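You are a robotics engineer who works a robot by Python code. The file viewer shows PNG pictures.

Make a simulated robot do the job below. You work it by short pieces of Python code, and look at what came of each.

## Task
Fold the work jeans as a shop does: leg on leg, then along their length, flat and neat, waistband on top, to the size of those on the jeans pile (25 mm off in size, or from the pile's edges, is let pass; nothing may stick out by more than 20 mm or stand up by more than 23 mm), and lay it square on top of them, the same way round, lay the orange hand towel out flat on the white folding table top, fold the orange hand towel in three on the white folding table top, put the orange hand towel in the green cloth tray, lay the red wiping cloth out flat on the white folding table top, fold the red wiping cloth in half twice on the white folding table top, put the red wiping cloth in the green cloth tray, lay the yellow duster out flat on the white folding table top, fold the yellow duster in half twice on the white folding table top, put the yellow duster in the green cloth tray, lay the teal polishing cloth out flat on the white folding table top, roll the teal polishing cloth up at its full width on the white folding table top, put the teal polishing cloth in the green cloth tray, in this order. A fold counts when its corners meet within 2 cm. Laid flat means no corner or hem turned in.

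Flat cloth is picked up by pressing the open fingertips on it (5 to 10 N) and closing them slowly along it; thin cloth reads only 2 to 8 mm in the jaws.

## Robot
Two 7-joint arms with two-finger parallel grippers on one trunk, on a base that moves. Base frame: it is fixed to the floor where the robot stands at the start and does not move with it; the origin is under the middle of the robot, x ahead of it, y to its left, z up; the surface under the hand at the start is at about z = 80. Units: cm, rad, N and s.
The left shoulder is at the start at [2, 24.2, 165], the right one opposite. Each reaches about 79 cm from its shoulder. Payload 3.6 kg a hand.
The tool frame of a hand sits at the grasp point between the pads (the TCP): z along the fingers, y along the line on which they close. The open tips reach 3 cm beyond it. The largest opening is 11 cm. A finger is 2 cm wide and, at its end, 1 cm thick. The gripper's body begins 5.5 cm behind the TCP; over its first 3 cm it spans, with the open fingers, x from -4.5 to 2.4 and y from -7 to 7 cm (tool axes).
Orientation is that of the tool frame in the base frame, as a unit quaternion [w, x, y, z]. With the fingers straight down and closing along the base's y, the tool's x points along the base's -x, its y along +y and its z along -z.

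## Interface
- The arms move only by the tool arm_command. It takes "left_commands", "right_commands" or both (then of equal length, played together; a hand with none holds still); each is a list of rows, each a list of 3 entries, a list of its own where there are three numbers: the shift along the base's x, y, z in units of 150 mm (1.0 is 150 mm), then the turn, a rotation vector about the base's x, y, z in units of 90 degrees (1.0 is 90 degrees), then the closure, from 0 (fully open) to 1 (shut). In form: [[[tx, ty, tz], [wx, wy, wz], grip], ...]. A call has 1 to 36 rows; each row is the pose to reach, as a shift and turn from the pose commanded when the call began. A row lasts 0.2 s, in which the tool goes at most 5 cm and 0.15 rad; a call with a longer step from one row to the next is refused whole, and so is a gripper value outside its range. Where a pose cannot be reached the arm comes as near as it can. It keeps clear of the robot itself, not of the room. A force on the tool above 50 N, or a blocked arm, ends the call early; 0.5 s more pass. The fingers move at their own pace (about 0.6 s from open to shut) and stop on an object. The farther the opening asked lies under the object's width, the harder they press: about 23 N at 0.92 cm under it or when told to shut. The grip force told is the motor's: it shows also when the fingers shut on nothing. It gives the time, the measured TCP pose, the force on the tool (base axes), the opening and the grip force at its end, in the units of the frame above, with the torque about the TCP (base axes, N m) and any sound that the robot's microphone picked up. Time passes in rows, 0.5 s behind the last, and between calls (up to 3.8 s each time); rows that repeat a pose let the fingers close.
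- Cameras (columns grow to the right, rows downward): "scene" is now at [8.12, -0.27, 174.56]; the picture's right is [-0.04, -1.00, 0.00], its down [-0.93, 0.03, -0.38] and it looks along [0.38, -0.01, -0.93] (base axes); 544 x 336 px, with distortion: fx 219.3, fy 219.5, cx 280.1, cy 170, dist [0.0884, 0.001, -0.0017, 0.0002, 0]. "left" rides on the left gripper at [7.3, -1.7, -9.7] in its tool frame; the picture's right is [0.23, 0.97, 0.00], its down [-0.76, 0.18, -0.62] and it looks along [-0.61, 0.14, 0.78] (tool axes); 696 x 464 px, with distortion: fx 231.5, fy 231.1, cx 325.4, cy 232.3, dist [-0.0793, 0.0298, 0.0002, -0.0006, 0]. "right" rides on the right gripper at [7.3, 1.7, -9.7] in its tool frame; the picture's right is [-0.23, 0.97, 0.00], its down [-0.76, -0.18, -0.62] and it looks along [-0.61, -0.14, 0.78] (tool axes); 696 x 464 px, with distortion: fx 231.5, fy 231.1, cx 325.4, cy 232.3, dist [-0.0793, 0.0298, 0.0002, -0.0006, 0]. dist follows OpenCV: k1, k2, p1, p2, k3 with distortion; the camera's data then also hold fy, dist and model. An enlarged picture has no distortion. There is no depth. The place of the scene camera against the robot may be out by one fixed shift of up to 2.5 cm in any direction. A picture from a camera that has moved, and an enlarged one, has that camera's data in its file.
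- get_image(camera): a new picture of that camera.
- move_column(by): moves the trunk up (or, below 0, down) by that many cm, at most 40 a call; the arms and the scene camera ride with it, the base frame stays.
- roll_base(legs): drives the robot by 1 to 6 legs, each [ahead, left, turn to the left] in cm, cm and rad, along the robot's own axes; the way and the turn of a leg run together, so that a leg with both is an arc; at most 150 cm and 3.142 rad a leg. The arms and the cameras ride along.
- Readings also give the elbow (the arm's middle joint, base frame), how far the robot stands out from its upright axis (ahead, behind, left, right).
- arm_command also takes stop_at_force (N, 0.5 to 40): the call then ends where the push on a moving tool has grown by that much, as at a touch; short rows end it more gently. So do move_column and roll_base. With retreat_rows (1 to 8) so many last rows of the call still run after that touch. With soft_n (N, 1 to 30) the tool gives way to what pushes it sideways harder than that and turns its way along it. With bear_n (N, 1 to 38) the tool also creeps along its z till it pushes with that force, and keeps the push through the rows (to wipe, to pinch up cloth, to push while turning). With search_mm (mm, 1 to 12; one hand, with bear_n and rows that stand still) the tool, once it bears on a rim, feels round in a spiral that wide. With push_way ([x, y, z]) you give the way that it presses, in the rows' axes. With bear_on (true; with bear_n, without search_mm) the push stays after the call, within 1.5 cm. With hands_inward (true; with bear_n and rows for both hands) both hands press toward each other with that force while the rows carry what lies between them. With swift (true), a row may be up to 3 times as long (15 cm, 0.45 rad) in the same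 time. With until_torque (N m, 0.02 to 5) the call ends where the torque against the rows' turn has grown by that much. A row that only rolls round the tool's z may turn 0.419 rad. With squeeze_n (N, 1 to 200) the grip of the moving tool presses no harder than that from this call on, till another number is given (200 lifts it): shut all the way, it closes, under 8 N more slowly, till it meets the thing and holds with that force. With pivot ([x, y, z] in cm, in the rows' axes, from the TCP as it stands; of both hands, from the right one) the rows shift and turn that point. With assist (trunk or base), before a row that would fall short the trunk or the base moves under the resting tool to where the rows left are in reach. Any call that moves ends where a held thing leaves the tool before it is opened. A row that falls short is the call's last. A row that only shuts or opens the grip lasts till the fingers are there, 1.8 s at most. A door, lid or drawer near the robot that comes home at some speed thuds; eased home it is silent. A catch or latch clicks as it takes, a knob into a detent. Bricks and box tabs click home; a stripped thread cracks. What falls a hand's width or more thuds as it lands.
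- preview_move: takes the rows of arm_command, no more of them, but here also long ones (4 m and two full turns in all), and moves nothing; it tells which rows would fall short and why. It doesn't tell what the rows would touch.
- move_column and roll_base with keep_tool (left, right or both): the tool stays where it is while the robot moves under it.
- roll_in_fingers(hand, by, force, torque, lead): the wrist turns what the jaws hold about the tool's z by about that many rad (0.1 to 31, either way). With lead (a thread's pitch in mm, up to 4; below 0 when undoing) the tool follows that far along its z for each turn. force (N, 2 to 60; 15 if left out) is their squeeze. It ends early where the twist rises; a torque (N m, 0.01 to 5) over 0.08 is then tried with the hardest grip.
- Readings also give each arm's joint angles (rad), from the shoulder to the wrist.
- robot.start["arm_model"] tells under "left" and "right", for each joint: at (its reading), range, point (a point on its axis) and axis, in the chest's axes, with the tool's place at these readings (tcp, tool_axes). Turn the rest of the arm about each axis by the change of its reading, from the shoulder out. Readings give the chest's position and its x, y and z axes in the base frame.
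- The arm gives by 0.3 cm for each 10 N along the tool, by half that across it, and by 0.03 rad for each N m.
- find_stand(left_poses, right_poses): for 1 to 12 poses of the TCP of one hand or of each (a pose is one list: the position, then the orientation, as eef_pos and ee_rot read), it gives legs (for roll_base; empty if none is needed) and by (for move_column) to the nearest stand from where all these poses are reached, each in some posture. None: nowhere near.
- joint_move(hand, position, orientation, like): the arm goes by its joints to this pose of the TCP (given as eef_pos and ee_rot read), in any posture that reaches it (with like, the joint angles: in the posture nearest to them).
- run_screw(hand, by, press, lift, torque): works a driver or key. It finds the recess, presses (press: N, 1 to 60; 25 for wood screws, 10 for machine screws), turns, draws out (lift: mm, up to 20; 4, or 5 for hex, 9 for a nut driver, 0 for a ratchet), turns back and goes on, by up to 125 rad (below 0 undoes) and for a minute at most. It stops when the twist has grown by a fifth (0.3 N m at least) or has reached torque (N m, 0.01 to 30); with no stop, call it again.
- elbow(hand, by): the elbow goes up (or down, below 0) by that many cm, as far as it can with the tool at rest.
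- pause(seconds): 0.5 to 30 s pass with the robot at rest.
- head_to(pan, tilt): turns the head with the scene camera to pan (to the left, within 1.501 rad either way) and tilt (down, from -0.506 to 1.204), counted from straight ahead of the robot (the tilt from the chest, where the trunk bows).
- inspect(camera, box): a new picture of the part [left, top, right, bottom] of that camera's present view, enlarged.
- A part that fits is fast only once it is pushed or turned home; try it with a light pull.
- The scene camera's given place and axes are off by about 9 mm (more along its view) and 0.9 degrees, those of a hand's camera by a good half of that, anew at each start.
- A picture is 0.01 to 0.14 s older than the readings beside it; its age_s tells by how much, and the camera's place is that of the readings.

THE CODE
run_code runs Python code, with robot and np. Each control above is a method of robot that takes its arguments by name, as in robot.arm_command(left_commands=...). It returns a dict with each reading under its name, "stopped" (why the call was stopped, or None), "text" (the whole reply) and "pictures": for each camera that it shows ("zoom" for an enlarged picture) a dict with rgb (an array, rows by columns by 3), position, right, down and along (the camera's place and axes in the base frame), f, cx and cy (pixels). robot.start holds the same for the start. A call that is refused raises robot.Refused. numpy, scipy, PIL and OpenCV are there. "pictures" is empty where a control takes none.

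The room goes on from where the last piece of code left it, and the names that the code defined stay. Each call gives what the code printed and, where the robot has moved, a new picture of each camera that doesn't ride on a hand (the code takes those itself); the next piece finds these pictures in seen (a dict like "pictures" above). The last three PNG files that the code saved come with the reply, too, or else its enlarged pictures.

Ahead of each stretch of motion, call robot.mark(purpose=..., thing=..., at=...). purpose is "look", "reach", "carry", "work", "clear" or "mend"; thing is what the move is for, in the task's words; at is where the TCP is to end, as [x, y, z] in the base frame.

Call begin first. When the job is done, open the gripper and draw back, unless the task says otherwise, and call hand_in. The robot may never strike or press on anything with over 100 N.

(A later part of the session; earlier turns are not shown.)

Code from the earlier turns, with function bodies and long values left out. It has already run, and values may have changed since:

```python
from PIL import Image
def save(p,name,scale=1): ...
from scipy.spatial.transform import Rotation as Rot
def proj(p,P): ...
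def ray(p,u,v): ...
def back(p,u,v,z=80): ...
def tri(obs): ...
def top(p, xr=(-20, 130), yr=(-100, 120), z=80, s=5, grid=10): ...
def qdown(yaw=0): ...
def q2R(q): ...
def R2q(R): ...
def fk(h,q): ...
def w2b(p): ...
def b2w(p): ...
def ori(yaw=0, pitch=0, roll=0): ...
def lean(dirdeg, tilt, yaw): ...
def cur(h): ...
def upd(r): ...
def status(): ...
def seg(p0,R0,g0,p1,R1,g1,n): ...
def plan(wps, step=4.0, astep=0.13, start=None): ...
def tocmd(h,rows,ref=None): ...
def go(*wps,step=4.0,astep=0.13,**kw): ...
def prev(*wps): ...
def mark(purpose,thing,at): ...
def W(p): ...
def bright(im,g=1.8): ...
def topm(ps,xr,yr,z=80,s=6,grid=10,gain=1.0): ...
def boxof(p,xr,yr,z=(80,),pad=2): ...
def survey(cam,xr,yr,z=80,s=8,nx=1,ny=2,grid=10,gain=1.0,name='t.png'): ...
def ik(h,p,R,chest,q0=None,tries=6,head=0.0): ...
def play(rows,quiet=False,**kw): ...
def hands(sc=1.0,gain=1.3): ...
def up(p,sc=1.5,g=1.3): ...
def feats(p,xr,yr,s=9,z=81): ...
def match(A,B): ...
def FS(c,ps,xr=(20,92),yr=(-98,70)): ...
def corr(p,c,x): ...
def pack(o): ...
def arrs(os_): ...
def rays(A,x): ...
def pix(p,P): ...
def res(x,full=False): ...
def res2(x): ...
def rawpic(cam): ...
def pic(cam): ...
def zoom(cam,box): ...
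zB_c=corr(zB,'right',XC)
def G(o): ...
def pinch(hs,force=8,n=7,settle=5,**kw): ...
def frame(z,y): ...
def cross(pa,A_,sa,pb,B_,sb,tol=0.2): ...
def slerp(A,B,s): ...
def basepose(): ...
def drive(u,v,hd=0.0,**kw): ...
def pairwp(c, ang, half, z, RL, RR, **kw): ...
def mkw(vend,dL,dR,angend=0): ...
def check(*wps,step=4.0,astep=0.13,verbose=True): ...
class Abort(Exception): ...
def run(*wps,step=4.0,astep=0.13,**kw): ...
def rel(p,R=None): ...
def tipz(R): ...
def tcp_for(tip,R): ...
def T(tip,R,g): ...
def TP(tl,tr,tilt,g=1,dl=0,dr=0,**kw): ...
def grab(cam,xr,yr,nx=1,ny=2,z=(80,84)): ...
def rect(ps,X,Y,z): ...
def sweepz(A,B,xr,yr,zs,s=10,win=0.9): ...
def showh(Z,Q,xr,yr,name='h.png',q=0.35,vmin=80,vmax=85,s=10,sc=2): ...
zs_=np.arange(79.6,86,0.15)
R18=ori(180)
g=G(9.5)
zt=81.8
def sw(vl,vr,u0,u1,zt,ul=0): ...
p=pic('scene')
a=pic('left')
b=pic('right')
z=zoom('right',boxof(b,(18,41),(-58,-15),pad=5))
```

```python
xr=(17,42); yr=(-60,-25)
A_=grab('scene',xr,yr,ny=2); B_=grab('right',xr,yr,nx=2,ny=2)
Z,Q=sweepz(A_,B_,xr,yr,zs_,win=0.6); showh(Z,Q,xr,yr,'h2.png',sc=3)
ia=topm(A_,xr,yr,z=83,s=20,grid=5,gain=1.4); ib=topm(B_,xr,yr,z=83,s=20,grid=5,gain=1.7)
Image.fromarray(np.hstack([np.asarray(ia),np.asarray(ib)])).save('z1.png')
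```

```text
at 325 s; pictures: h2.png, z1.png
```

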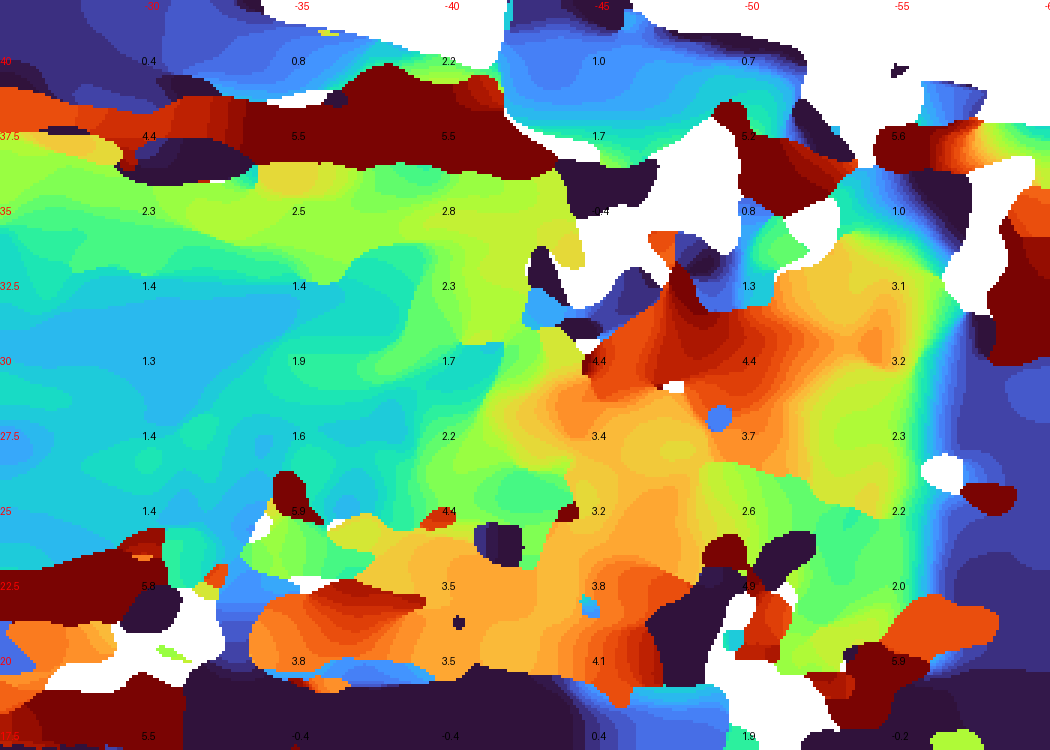

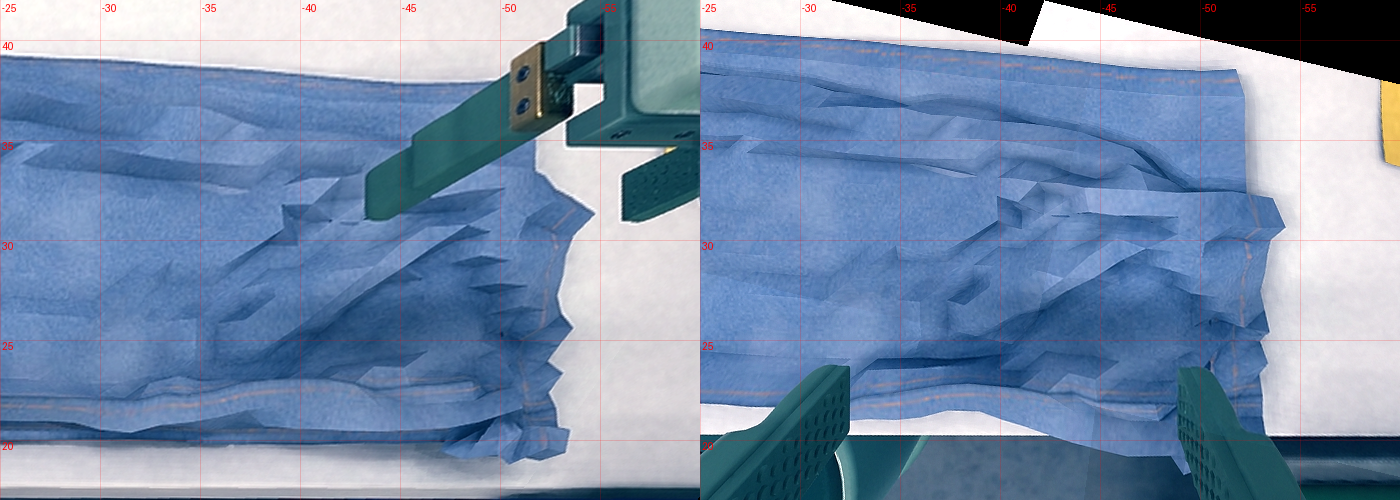

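```python
top(zB_c,xr=(-80,-35),yr=(-105,-50),z=84.5,s=16,grid=5).save('pile_top.png')
mark('reach','work jeans',[21.8,-45,85])
drive(-6,-14,-22)
Rr_=ori(90)
run(dict(left=([38,-5,98],ori(235),G(6)),right=([22,-45,93],Rr_,G(4)),astep=0.145),dict(right=([21.9,-44.5,88.5],Rr_,G(4)),step=2.5))
b=pic('right'); z=zoom('right',[220,120,440,280]); up(z,1.5,1.7).rotate(180).save('z2.png')
```

```text
left p [40.5  7.2 95.1] z [ 0.01 -0.   -1.  ] y [-0.38 -0.93 -0.  ] F [-0.9  0.1 -0.9] open 9.48 gf 0.1 q [ 0.33  1.25 -0.39  2.17  1.87 -1.98 -1.8 ] elb [ 24.  31. 114.]
right p [ 11.6 -63.2  95.1] z [ 0. -0. -1.] y [-0.38 -0.92 -0.  ] F [ 0.1  0.3 -0.3] open 9.53 gf 0.1 q [ 0.54  1.39 -0.68  2.14  1.85 -1.76 -1.92] elb [-17. -69. 118.]
base [ -6.1 -14.2] -0.393 chest [ -2.4 -15.4 123.9] stands [45.1, 28.9, 61.0, 61.6] t 327.1 stopped None
  > stops so far: 1
left p [38.  -5.1 97.9] z [ 0.  0. -1.] y [ 0.82 -0.57  0.  ] F [ 1.1  0.9 -0.7] open 6.01 gf 0.0 q [ 0.93  0.97 -0.94  2.21  2.04 -2.25  0.09] elb [ 32.  23. 112.]
right p [ 21.6 -44.4  88.5] z [ 0. -0. -1.] y [-1. -0. -0.] F [ 0.8 -0.8 -0.3] open 4.05 gf 0.1 q [ 0.83  0.73 -1.12  2.06  1.67 -2.09 -0.1 ] elb [ -1. -63. 106.]
base [ -6.1 -14.2] -0.392 chest [ -2.5 -15.4 123.8] stands [43.3, 28.9, 55.8, 50.3] t 330.2 stopped None
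at 330 s; pictures: scene, pile_top.png, z2.png
```

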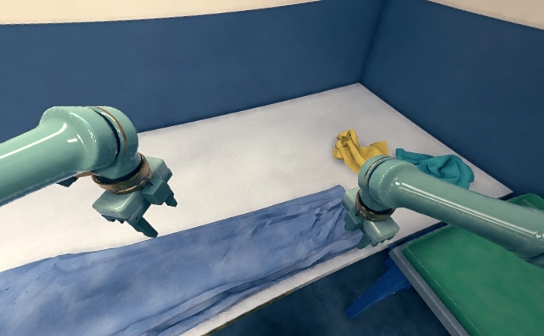

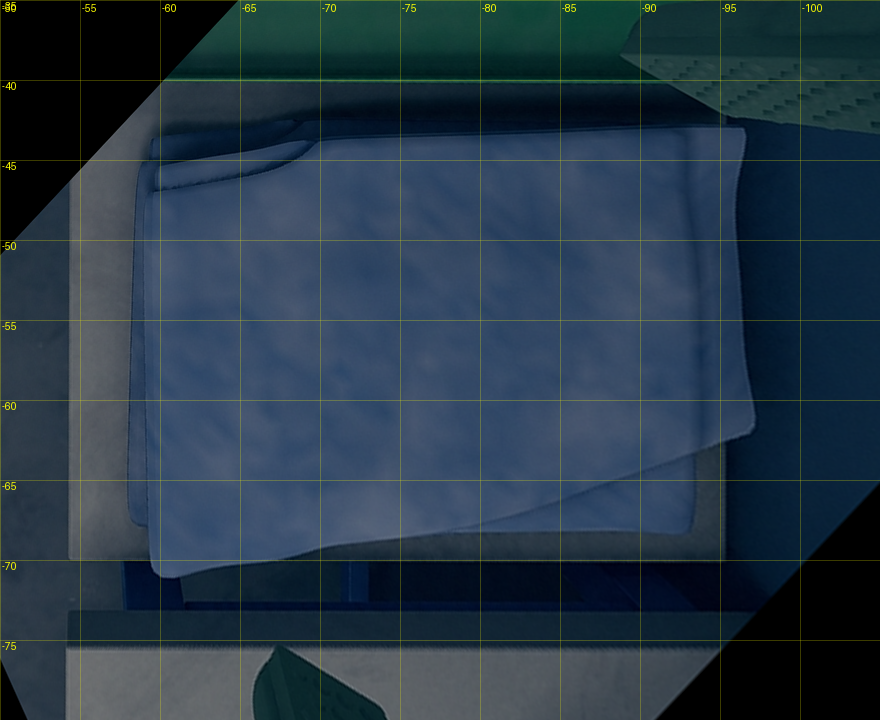

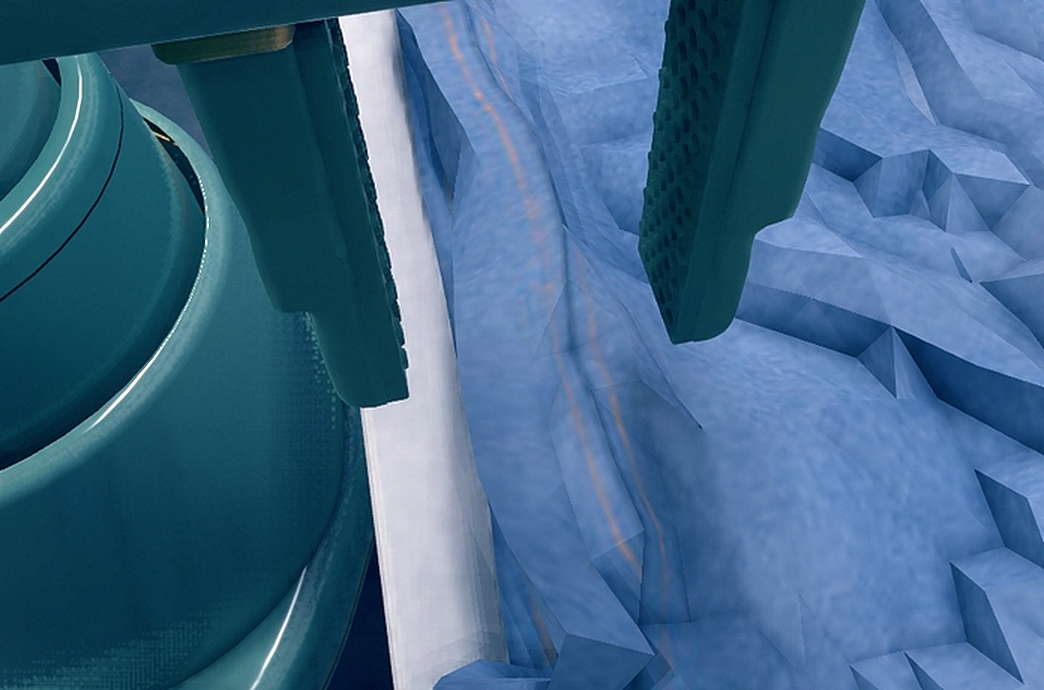

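```python
run(dict(right=([22.0,-45,88],Rr_,G(5.5)),n=2),dict(right=([22.0,-45,84.6],Rr_,G(5.5)),step=1.5),dict(right=(None,None,1),n=7),dict(right=(),n=2))
mark('mend','work jeans',[33,-41,106])
run(dict(right=([23,-44.6,90],None,1),step=2),dict(right=([34,-40,107],lean(-60,10,90),1),step=3))
hands()
p=pic('scene'); z=zoom('scene',[180,110,440,320]); up(z,2,1.3).save('z1.png')
```

```text
> stops so far: 1
left p [38.  -5.1 97.9] z [ 0.  0. -1.] y [ 0.82 -0.57  0.  ] F [-0.8 -0.   0.2] open 6.01 gf 0.1 q [ 0.93  0.97 -0.94  2.21  2.04 -2.25  0.09] elb [ 32.  23. 112.]
right p [ 22.3 -44.9  84.5] z [-0.  0. -1.] y [-1.  0.  0.] F [ 0.7 -0.1  0.8] open 0.34 gf 19.9 q [ 0.75  0.7  -1.11  1.96  1.53 -1.98 -0.24] elb [ -2. -61. 104.]
base [ -6.1 -14.2] -0.392 chest [ -2.5 -15.4 123.8] stands [44.1, 28.9, 55.8, 49.5] t 334.8 stopped None
  > stops so far: 1
left p [38.  -5.1 97.9] z [ 0.  0. -1.] y [ 0.82 -0.57  0.  ] F [ 0.9 -0.   0. ] open 6.01 gf 0.0 q [ 0.93  0.97 -0.94  2.21  2.04 -2.24  0.09] elb [ 32.  23. 112.]
right p [ 33.9 -39.9 107.2] z [ 0.09 -0.15 -0.98] y [-1.   -0.01 -0.09] F [ 0.1  1.1 -1.8] open 0.34 gf 20.0 q [ 1.51  0.4  -1.3   1.78  2.2  -2.39  0.25] elb [ 14. -59. 120.]
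base [ -6.1 -14.2] -0.392 chest [ -2.5 -15.4 123.9] stands [52.2, 28.9, 55.8, 40.0] t 337.5 stopped None
at 339 s; pictures: scene, hands.png, z1.png
```

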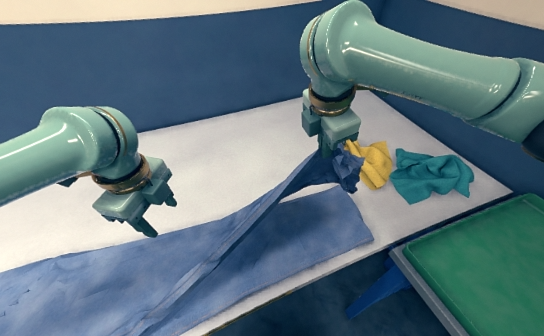

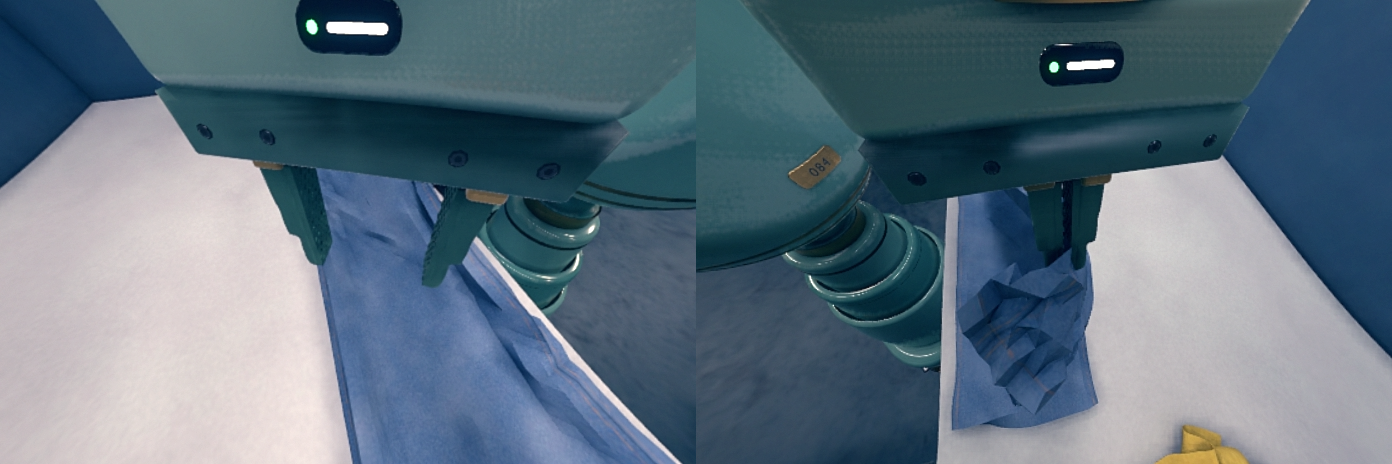

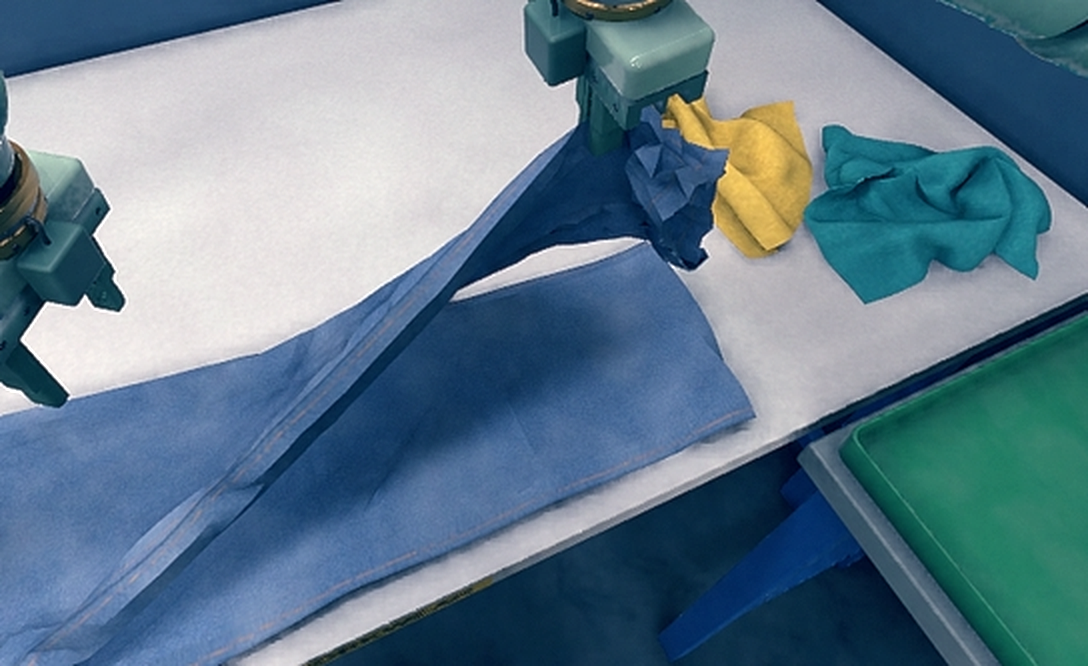

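```python
zs=zoom('scene',[300,130,385,205]); up(zs,2,2.0).save('z1.png')
zr=zoom('right',[270,30,470,230]); up(zr,1.5,2.4).rotate(180).save('z2.png')
```

```text
at 340 s; pictures: z1.png, z2.png
```

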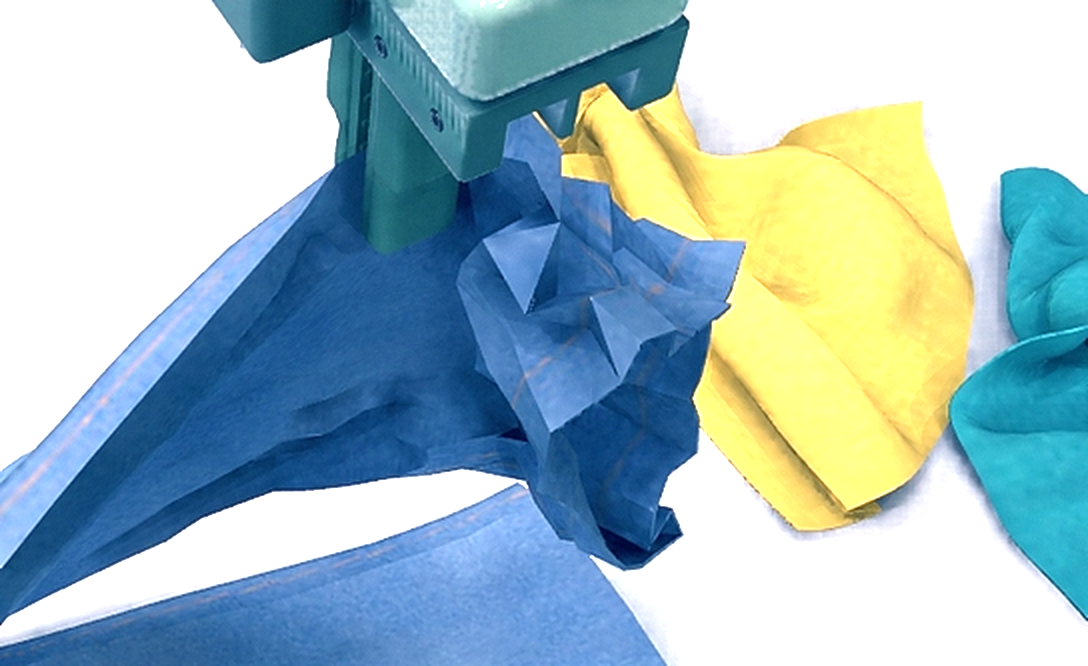

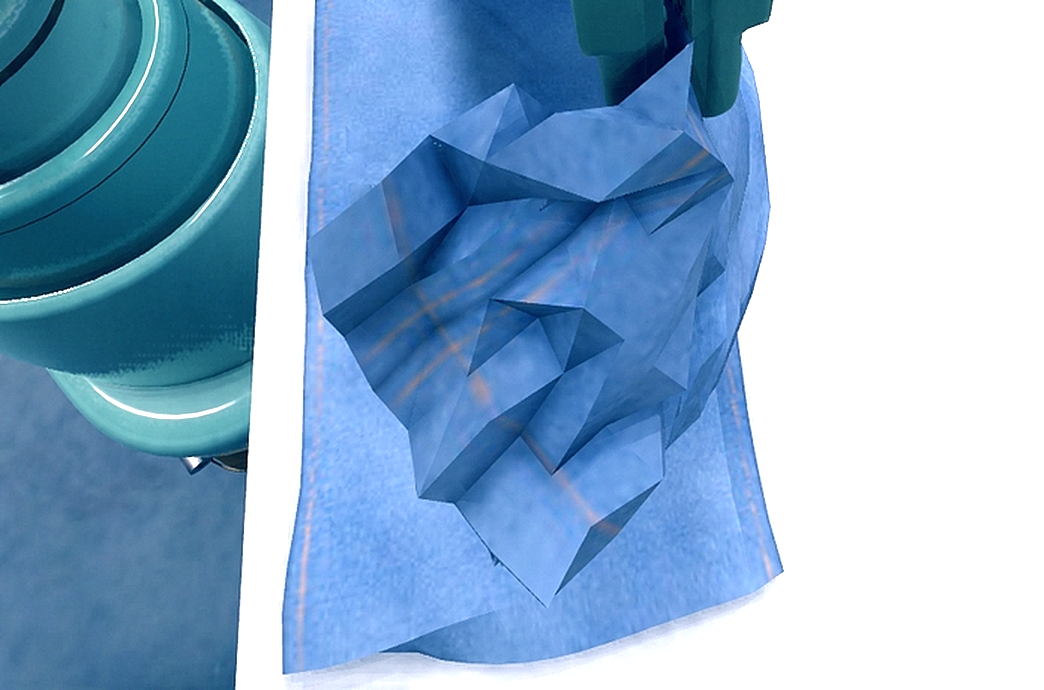

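```python
mark('work','work jeans',[18,-45,86])
run(dict(left=([34,16,98],ori(265),G(6)),right=([32,-41,100],lean(0,30,90),1),step=3),quiet=True)
drive(-19,-12,0,keep_tool='right')
w=[dict(right=T([27,-43.5,93],lean(0,60,90),1),step=2.5),dict(right=T([21,-45,85.5],lean(0,80,90),1),step=2)]
run(*w)
S=survey('scene',(12,55),(-65,55),s=10,ny=4)
```

```text
> stops so far: 1
left p [ 7.  31.2 98. ] z [ 0.01 -0.   -1.  ] y [0.96 0.29 0.01] F [-0.3  0.2  0. ] open 6.01 gf 0.0 q [ 0.58  1.92 -0.95  2.37  1.8  -1.22 -0.34] elb [-15.  43. 132.]
right p [ 31.2 -41.5 100. ] z [ 0.5  -0.   -0.87] y [-0.87  0.01 -0.5 ] F [ 0.9  0.3 -0.7] open 0.34 gf 19.8 q [ 0.8   0.94 -0.73  2.03  1.34 -1.77 -0.23] elb [  1. -60. 110.]
base [-18.9 -11.3] -0.012 chest [-15.4 -11.7 124. ] stands [53.3, 32.0, 61.4, 56.0] t 345.5 stopped None
  > stops so far: 1
left p [ 7.  31.2 98. ] z [ 0. -0. -1.] y [0.96 0.29 0.  ] F [ 0.6 -0.3  0. ] open 6.01 gf 0.1 q [ 0.58  1.92 -0.95  2.37  1.8  -1.22 -0.34] elb [-15.  43. 132.]
right p [ 18.1 -44.9  85.9] z [ 0.99  0.   -0.17] y [-0.17  0.   -0.99] F [ 0.6  0.4 -0.4] open 0.34 gf 19.6 q [-0.32  0.94 -0.54  1.98 -1.13 -0.87  0.76] elb [-20. -60. 105.]
base [-18.9 -11.4] -0.012 chest [-15.3 -11.6 124. ] stands [40.8, 32.0, 61.4, 56.4] t 348.5 stopped None
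at 349 s; pictures: scene, t.png
```

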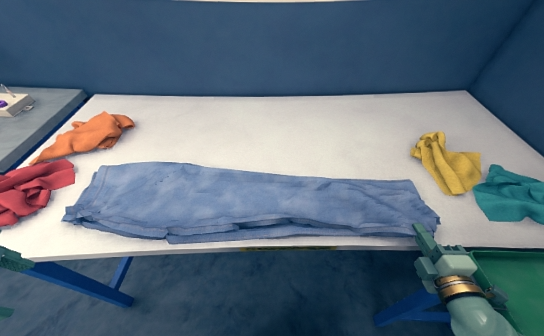

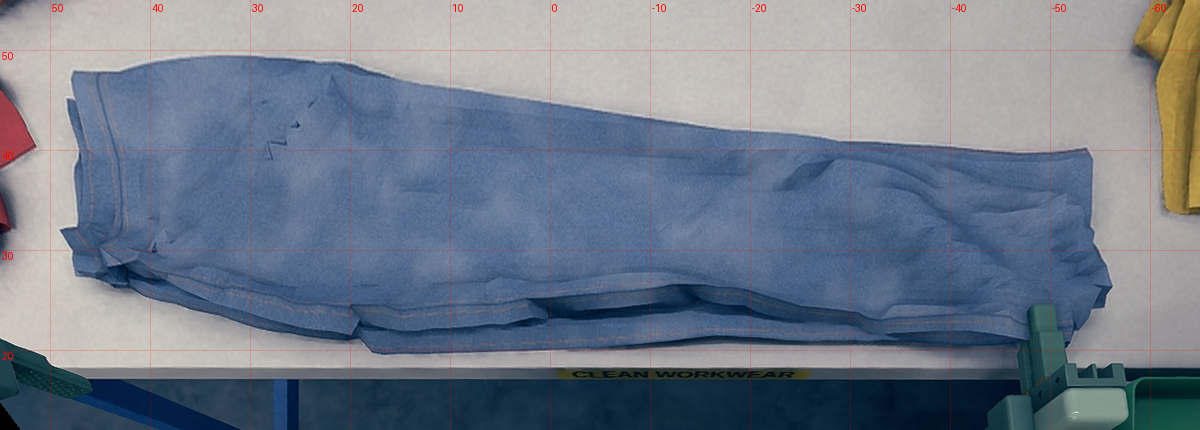

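```python
p0,R0=cur('right')
go(dict(right=(p0+[-2.0,-3.5,-1.5],None,1),step=0.5),stop_at_force=2.2)
S=survey('scene',(12,55),(-65,55),s=10,ny=4)
hands()
```

```text
> stops so far: 1 | stopped in row 7 (right hand): the force on the tool changed by as much as was asked; the commanded pose now lies on the row's line, as far along as the tool got
STOPPED stopped in row 7 (right hand): the force on the tool changed by as much as was asked; the commanded pose now lies on the row's line, as far along as the tool got
left p [ 7.  31.2 98. ] z [ 0. -0. -1.] y [0.96 0.29 0.  ] F [-0.2  0.6  0.2] open 6.01 gf 0.1 q [ 0.58  1.92 -0.95  2.37  1.8  -1.22 -0.34] elb [-15.  43. 132.]
right p [ 17.  -47.1  85. ] z [ 0.98  0.   -0.17] y [-0.17 -0.   -0.98] F [1.1 1.  0.5] open 0.34 gf 19.3 q [-0.37  0.98 -0.52  1.93 -1.22 -0.88  0.89] elb [-20. -61. 106.]
base [-18.9 -11.4] -0.012 chest [-15.3 -11.6 124. ] stands [39.6, 32.0, 61.5, 57.0] t 350.5 stopped stopped in row 7 (right hand): the force on the tool changed by as much as was asked; the commanded pose now lies on the row's line, as far along as the tool got
at 351 s; pictures: scene, t.png, hands.png
```

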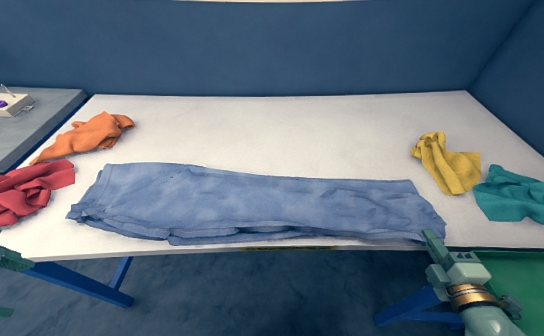

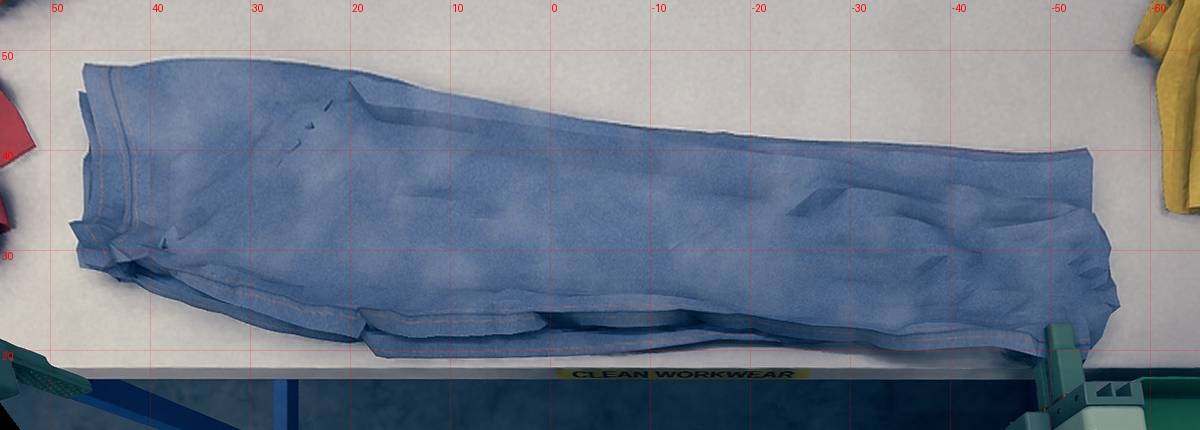

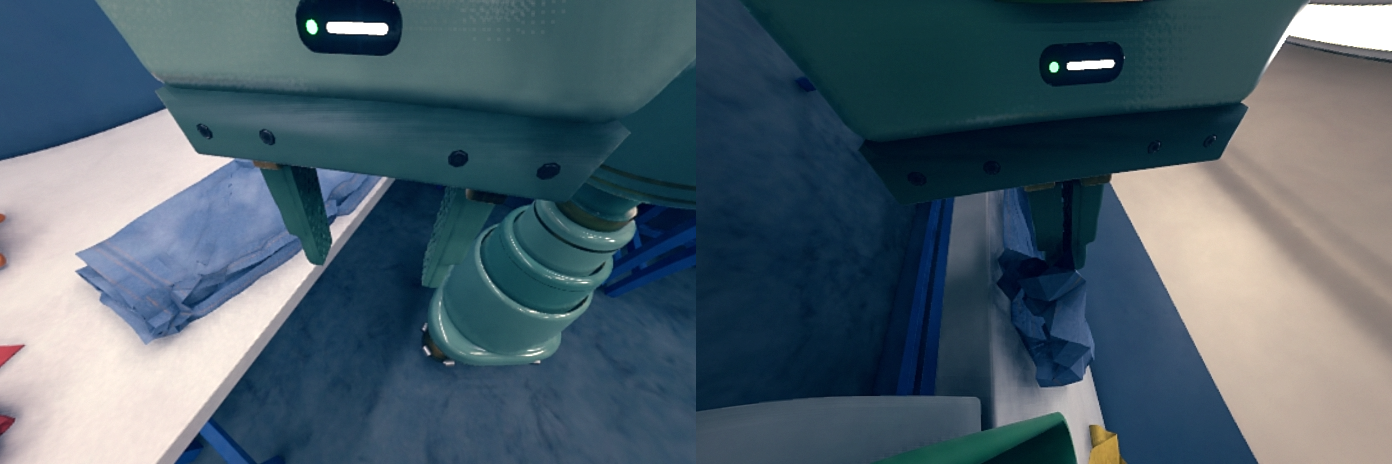

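```python
mark('work','work jeans',[18,-5,86])
def rollR(a,tilt=80): return lean(0,tilt,90)*Rot.from_euler('z',-a,degrees=True)
w=[]
for a_ in (20,45,70,95,120,145,168):
    rr=21.3-1.3*a_/168; t=np.radians(a_)
    w.append(dict(right=T([21+2.5*np.sin(t),-25.5-rr*np.cos(t),82.5+rr*np.sin(t)*0.92],rollR(a_*1.03),1),step=3,astep=0.14))
run(*w)
S=survey('scene',(12,55),(-65,55),s=10,ny=4)
hands()
p=pic('scene'); z=zoom('scene',boxof(p,(18,44),(-30,12),(80,88))); up(z,2,1.3).save('z1.png')
```

```text
PREVIEW(26 rows): right hand would fall short: row 17, 18, 19, 20, 21, 22, 23, 24, 25, 26 (row 17: the arm would meet the robot's body; short by 1.1 cm and 0.052 rad; another posture of the arm reaches the last pose; with assist the robot looks for a place from which the rows are in reach)
Traceback (most recent call last):
  File "code90", line 8, in <module>
    run(*w)
    ~~~^^^^
  File "code52", line 12, in run
    if not check(*wps,step=step,astep=astep): raise Abort('preview')
                                              ^^^^^^^^^^^^^^^^^^^^^^
Abort: preview
at 351 s; pictures: scene
```

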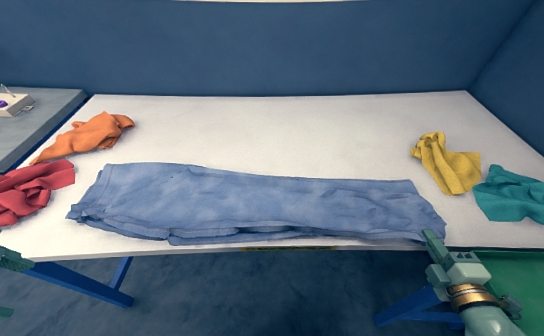

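```python
drive(-19,7,0,keep_tool='right')
def flipw(dirend,tilt):
    w=[]
    for a_ in (20,45,70,95,120,145,168):
        rr=21.3-1.3*a_/168; t=np.radians(a_)
        R=Rot.from_euler('z',dirend*a_/168,degrees=True)*rollR(a_*1.03,80+(tilt-80)*a_/168)
        w.append(dict(right=T([21+2.5*np.sin(t),-25.5-rr*np.cos(t),82.5+rr*np.sin(t)*0.92],R,1),step=3,astep=0.14))
    return w
for a_ in[(0,80),(10,75),(20,70)]:
    if check(*flipw(*a_)): print('use',a_); run(*flipw(*a_)); break
S=survey('scene',(12,55),(-65,55),s=10,ny=4)
hands()
p=pic('scene'); z=zoom('scene',boxof(p,(18,44),(-30,12),(80,88))); up(z,2,1.3).save('z1.png')
```

```text
left p [ 6.5 49.5 97.9] z [ 0. -0. -1.] y [0.95 0.3  0.  ] F [-0.4 -0.7 -0.7] open 6.01 gf 0.0 q [ 0.58  1.92 -0.95  2.37  1.8  -1.22 -0.34] elb [-16.  61. 132.]
right p [ 16.9 -47.4  84.9] z [ 0.98 -0.01 -0.18] y [-0.18 -0.   -0.98] F [1.3 2.5 1. ] open 0.34 gf 20.0 q [-0.46  1.24 -0.42  1.52 -1.55 -0.93  1.7 ] elb [-17. -47. 113.]
base [-19.5   6.5] -0.005 chest [-15.4   6.5 123.9] stands [39.4, 32.1, 61.4, 63.8] t 354.9 stopped None
use (0, 80)
  > stops so far: 1
left p [ 6.5 49.5 97.9] z [ 0. -0. -1.] y [0.95 0.3  0.  ] F [ 0.4 -0.1 -0.9] open 6.01 gf 0.0 q [ 0.58  1.92 -0.95  2.37  1.8  -1.22 -0.34] elb [-16.  61. 132.]
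right p [18.6 -5.9 86.8] z [ 0.99 -0.   -0.17] y [ 0.17 -0.12  0.98] F [-0.5 -0.5  0. ] open 0.31 gf 19.6 q [ 0.23  0.58 -1.27  1.97 -0.71 -1.5  -2.51] elb [-10. -32.  97.]
base [-19.6   6.5] -0.005 chest [-15.4   6.4 123.9] stands [41.0, 32.1, 61.4, 45.8] t 361.1 stopped None
at 361 s; pictures: scene, t.png, hands.png, z1.png
```

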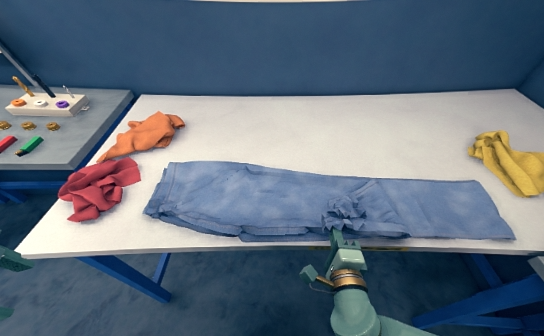

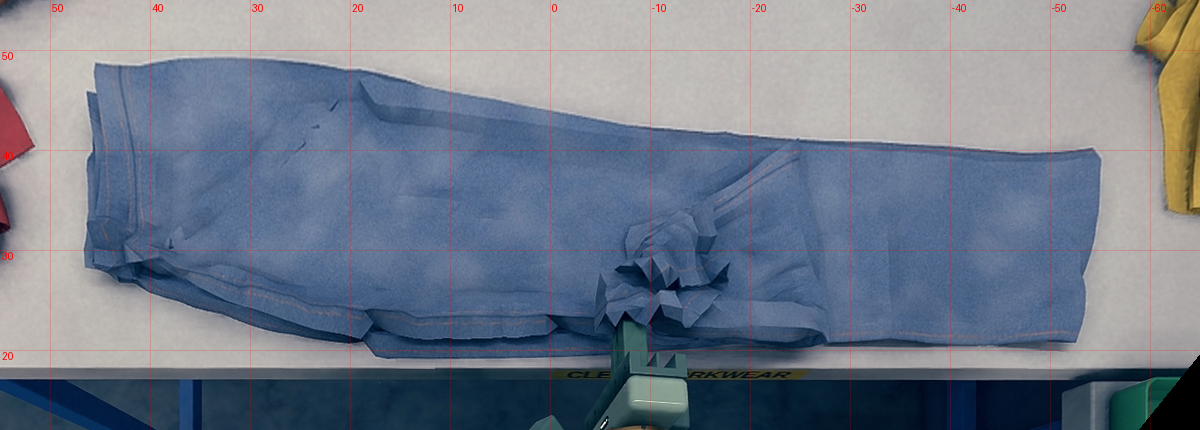

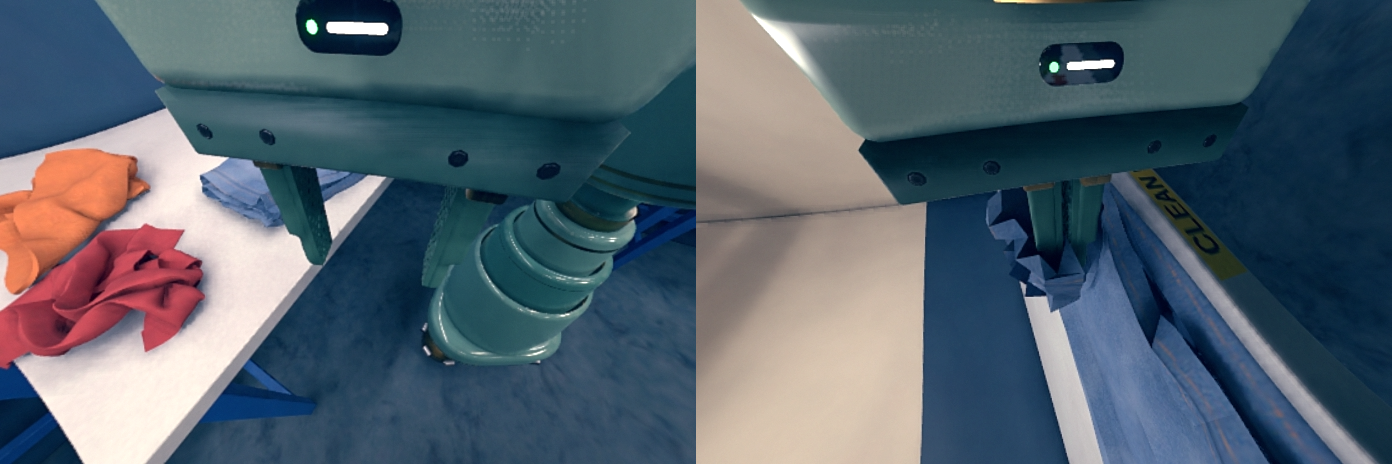

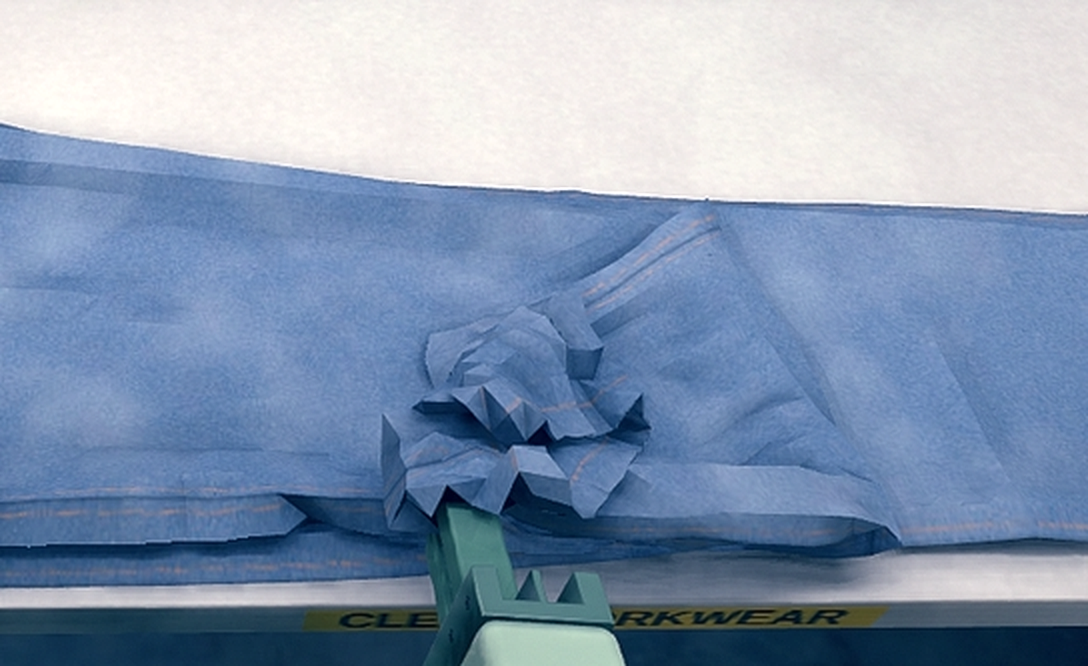

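```python
mark('reach','work jeans',[29,-14,90])
drive(-19.5,6.5,-20,keep_tool='right')
run(dict(left=([30,14,99],lean(-60,10,270),G(5))),dict(left=([31,-3,99],lean(-60,15,270),G(5))))
a=pic('left'); zl=zoom('left',boxof(a,(20,42),(-26,-2),(81,90),pad=3)); up(zl,1.5,1.5).save('z2.png')
p=pic('scene'); zs=zoom('scene',boxof(p,(20,40),(-24,0),(82,90))); up(zs,2,1.3).save('z1.png')
```

```text
left p [19.7 38.  98. ] z [ 0. -0. -1.] y [ 1.   -0.05  0.  ] F [-0.  -0.3  0.3] open 6.01 gf 0.0 q [ 0.58  1.92 -0.95  2.37  1.8  -1.22 -0.34] elb [  3.  56. 132.]
right p [18.4 -6.3 86.8] z [ 0.98 -0.01 -0.17] y [ 0.17 -0.13  0.98] F [0.4 0.5 0.1] open 0.31 gf 19.6 q [ 0.46  0.38 -1.45  1.8  -0.69 -1.25 -2.65] elb [-15. -30.  96.]
base [-19.5   6.7] -0.352 chest [-15.7   5.2 123.9] stands [43.0, 32.8, 61.4, 38.8] t 364.8 stopped None
  > stops so far: 1
left p [31.1 -3.1 99. ] z [ 0.13 -0.22 -0.97] y [0.99 0.01 0.13] F [-0.5  0.5  0.5] open 4.98 gf 0.1 q [ 1.08  0.4  -0.98  1.73  1.67 -2.09  0.53] elb [ 22.  28. 108.]
right p [18.4 -6.3 86.8] z [ 0.98 -0.01 -0.17] y [ 0.17 -0.13  0.98] F [-0.6 -0.7  0.2] open 0.31 gf 19.7 q [ 0.46  0.38 -1.45  1.8  -0.69 -1.25 -2.65] elb [-15. -30.  96.]
base [-19.5   6.7] -0.35 chest [-15.7   5.2 123.8] stands [55.4, 32.8, 41.5, 38.8] t 367.9 stopped None
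at 368 s; pictures: scene, z2.png, z1.png
```

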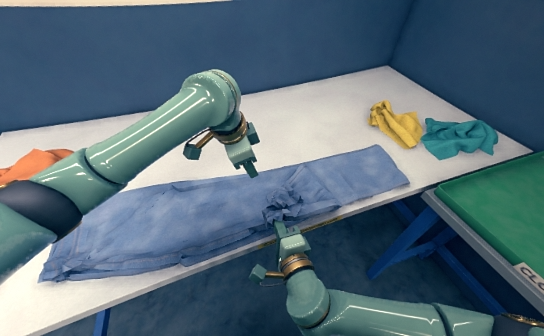

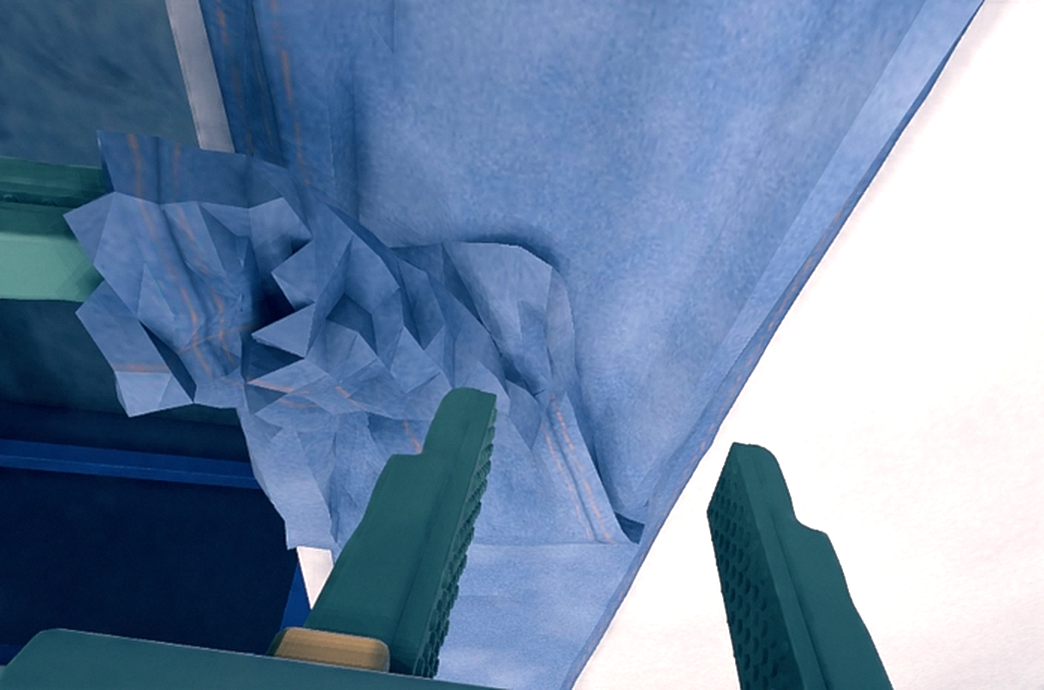

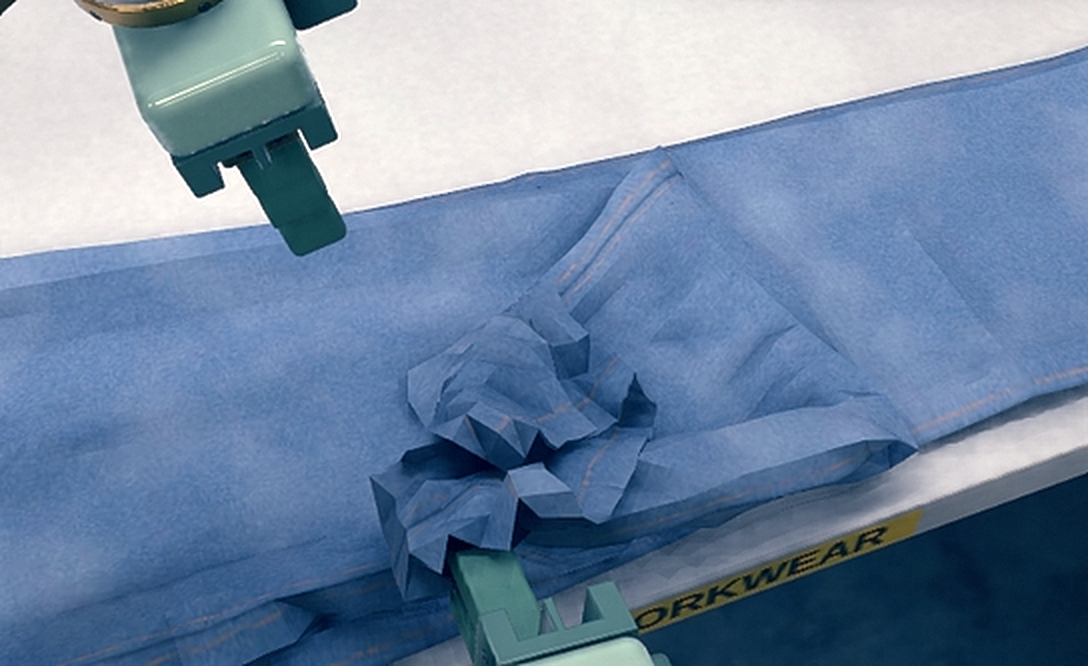

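```python
xr=(17,42); yr=(-24,2)
Z,Q=sweepz([zs],[zl],xr,yr,np.arange(80.5,92,0.2),win=0.5); showh(Z,Q,xr,yr,'h2.png',sc=3,vmax=92)
ims=[]
for zz in (85,87.5):
    ims.append(np.hstack([np.asarray(topm([zs],xr,yr,z=zz,s=20,grid=5,gain=1.4)),np.asarray(topm([zl],xr,yr,z=zz,s=20,grid=5,gain=1.6))]))
Image.fromarray(np.vstack(ims)).save('z1.png')
```

```text
at 368 s; pictures: h2.png, z1.png
```

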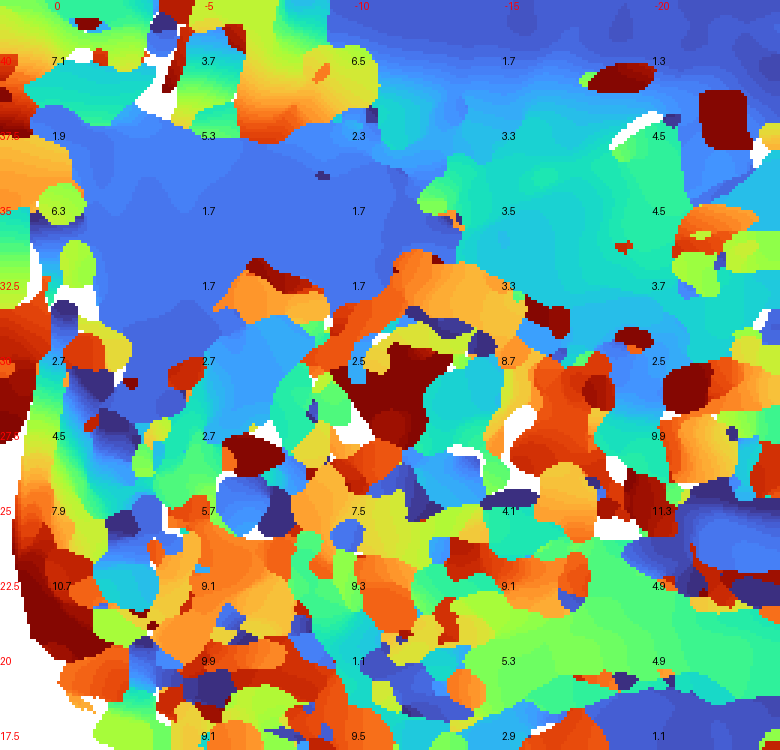

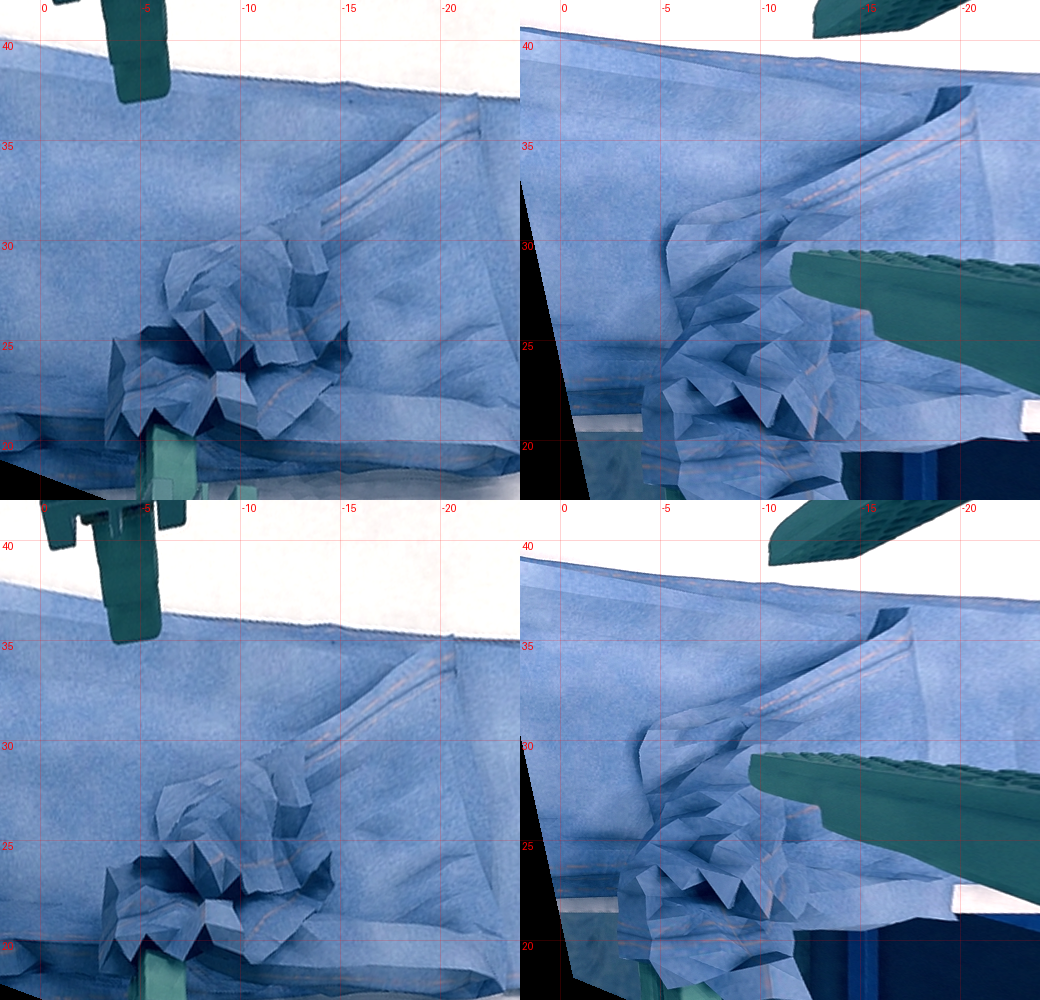

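```python
Rl_=lean(-90,12,275)
run(dict(left=T([24.3,-13.6,93],Rl_,G(5.5))),dict(left=T([24.3,-13.8,89],Rl_,G(5.5)),step=2))
a=pic('left'); zl=zoom('left',[220,120,440,290]); up(zl,1.5,1.5).save('z2.png')
p=pic('scene'); zs=zoom('scene',boxof(p,(20,40),(-24,0),(82,90))); up(zs,2,1.3).save('z1.png')
```

```text
> stops so far: 1
left p [ 24.2 -13.1  92. ] z [ 0.   -0.21 -0.98] y [ 1.    0.09 -0.01] F [0.9 0.6 0.1] open 5.51 gf 0.2 q [ 1.02  0.1  -1.09  1.46  1.51 -1.96  0.62] elb [ 19.  19. 106.]
right p [18.4 -6.3 86.8] z [ 0.98 -0.01 -0.17] y [ 0.17 -0.13  0.98] F [ 0.3 -0.4  0. ] open 0.31 gf 19.8 q [ 0.46  0.38 -1.45  1.8  -0.69 -1.25 -2.65] elb [-15. -30.  96.]
base [-19.5   6.7] -0.352 chest [-15.7   5.2 124. ] stands [53.1, 32.8, 31.6, 38.8] t 370.4 stopped None
at 370 s; pictures: scene, z2.png, z1.png
```

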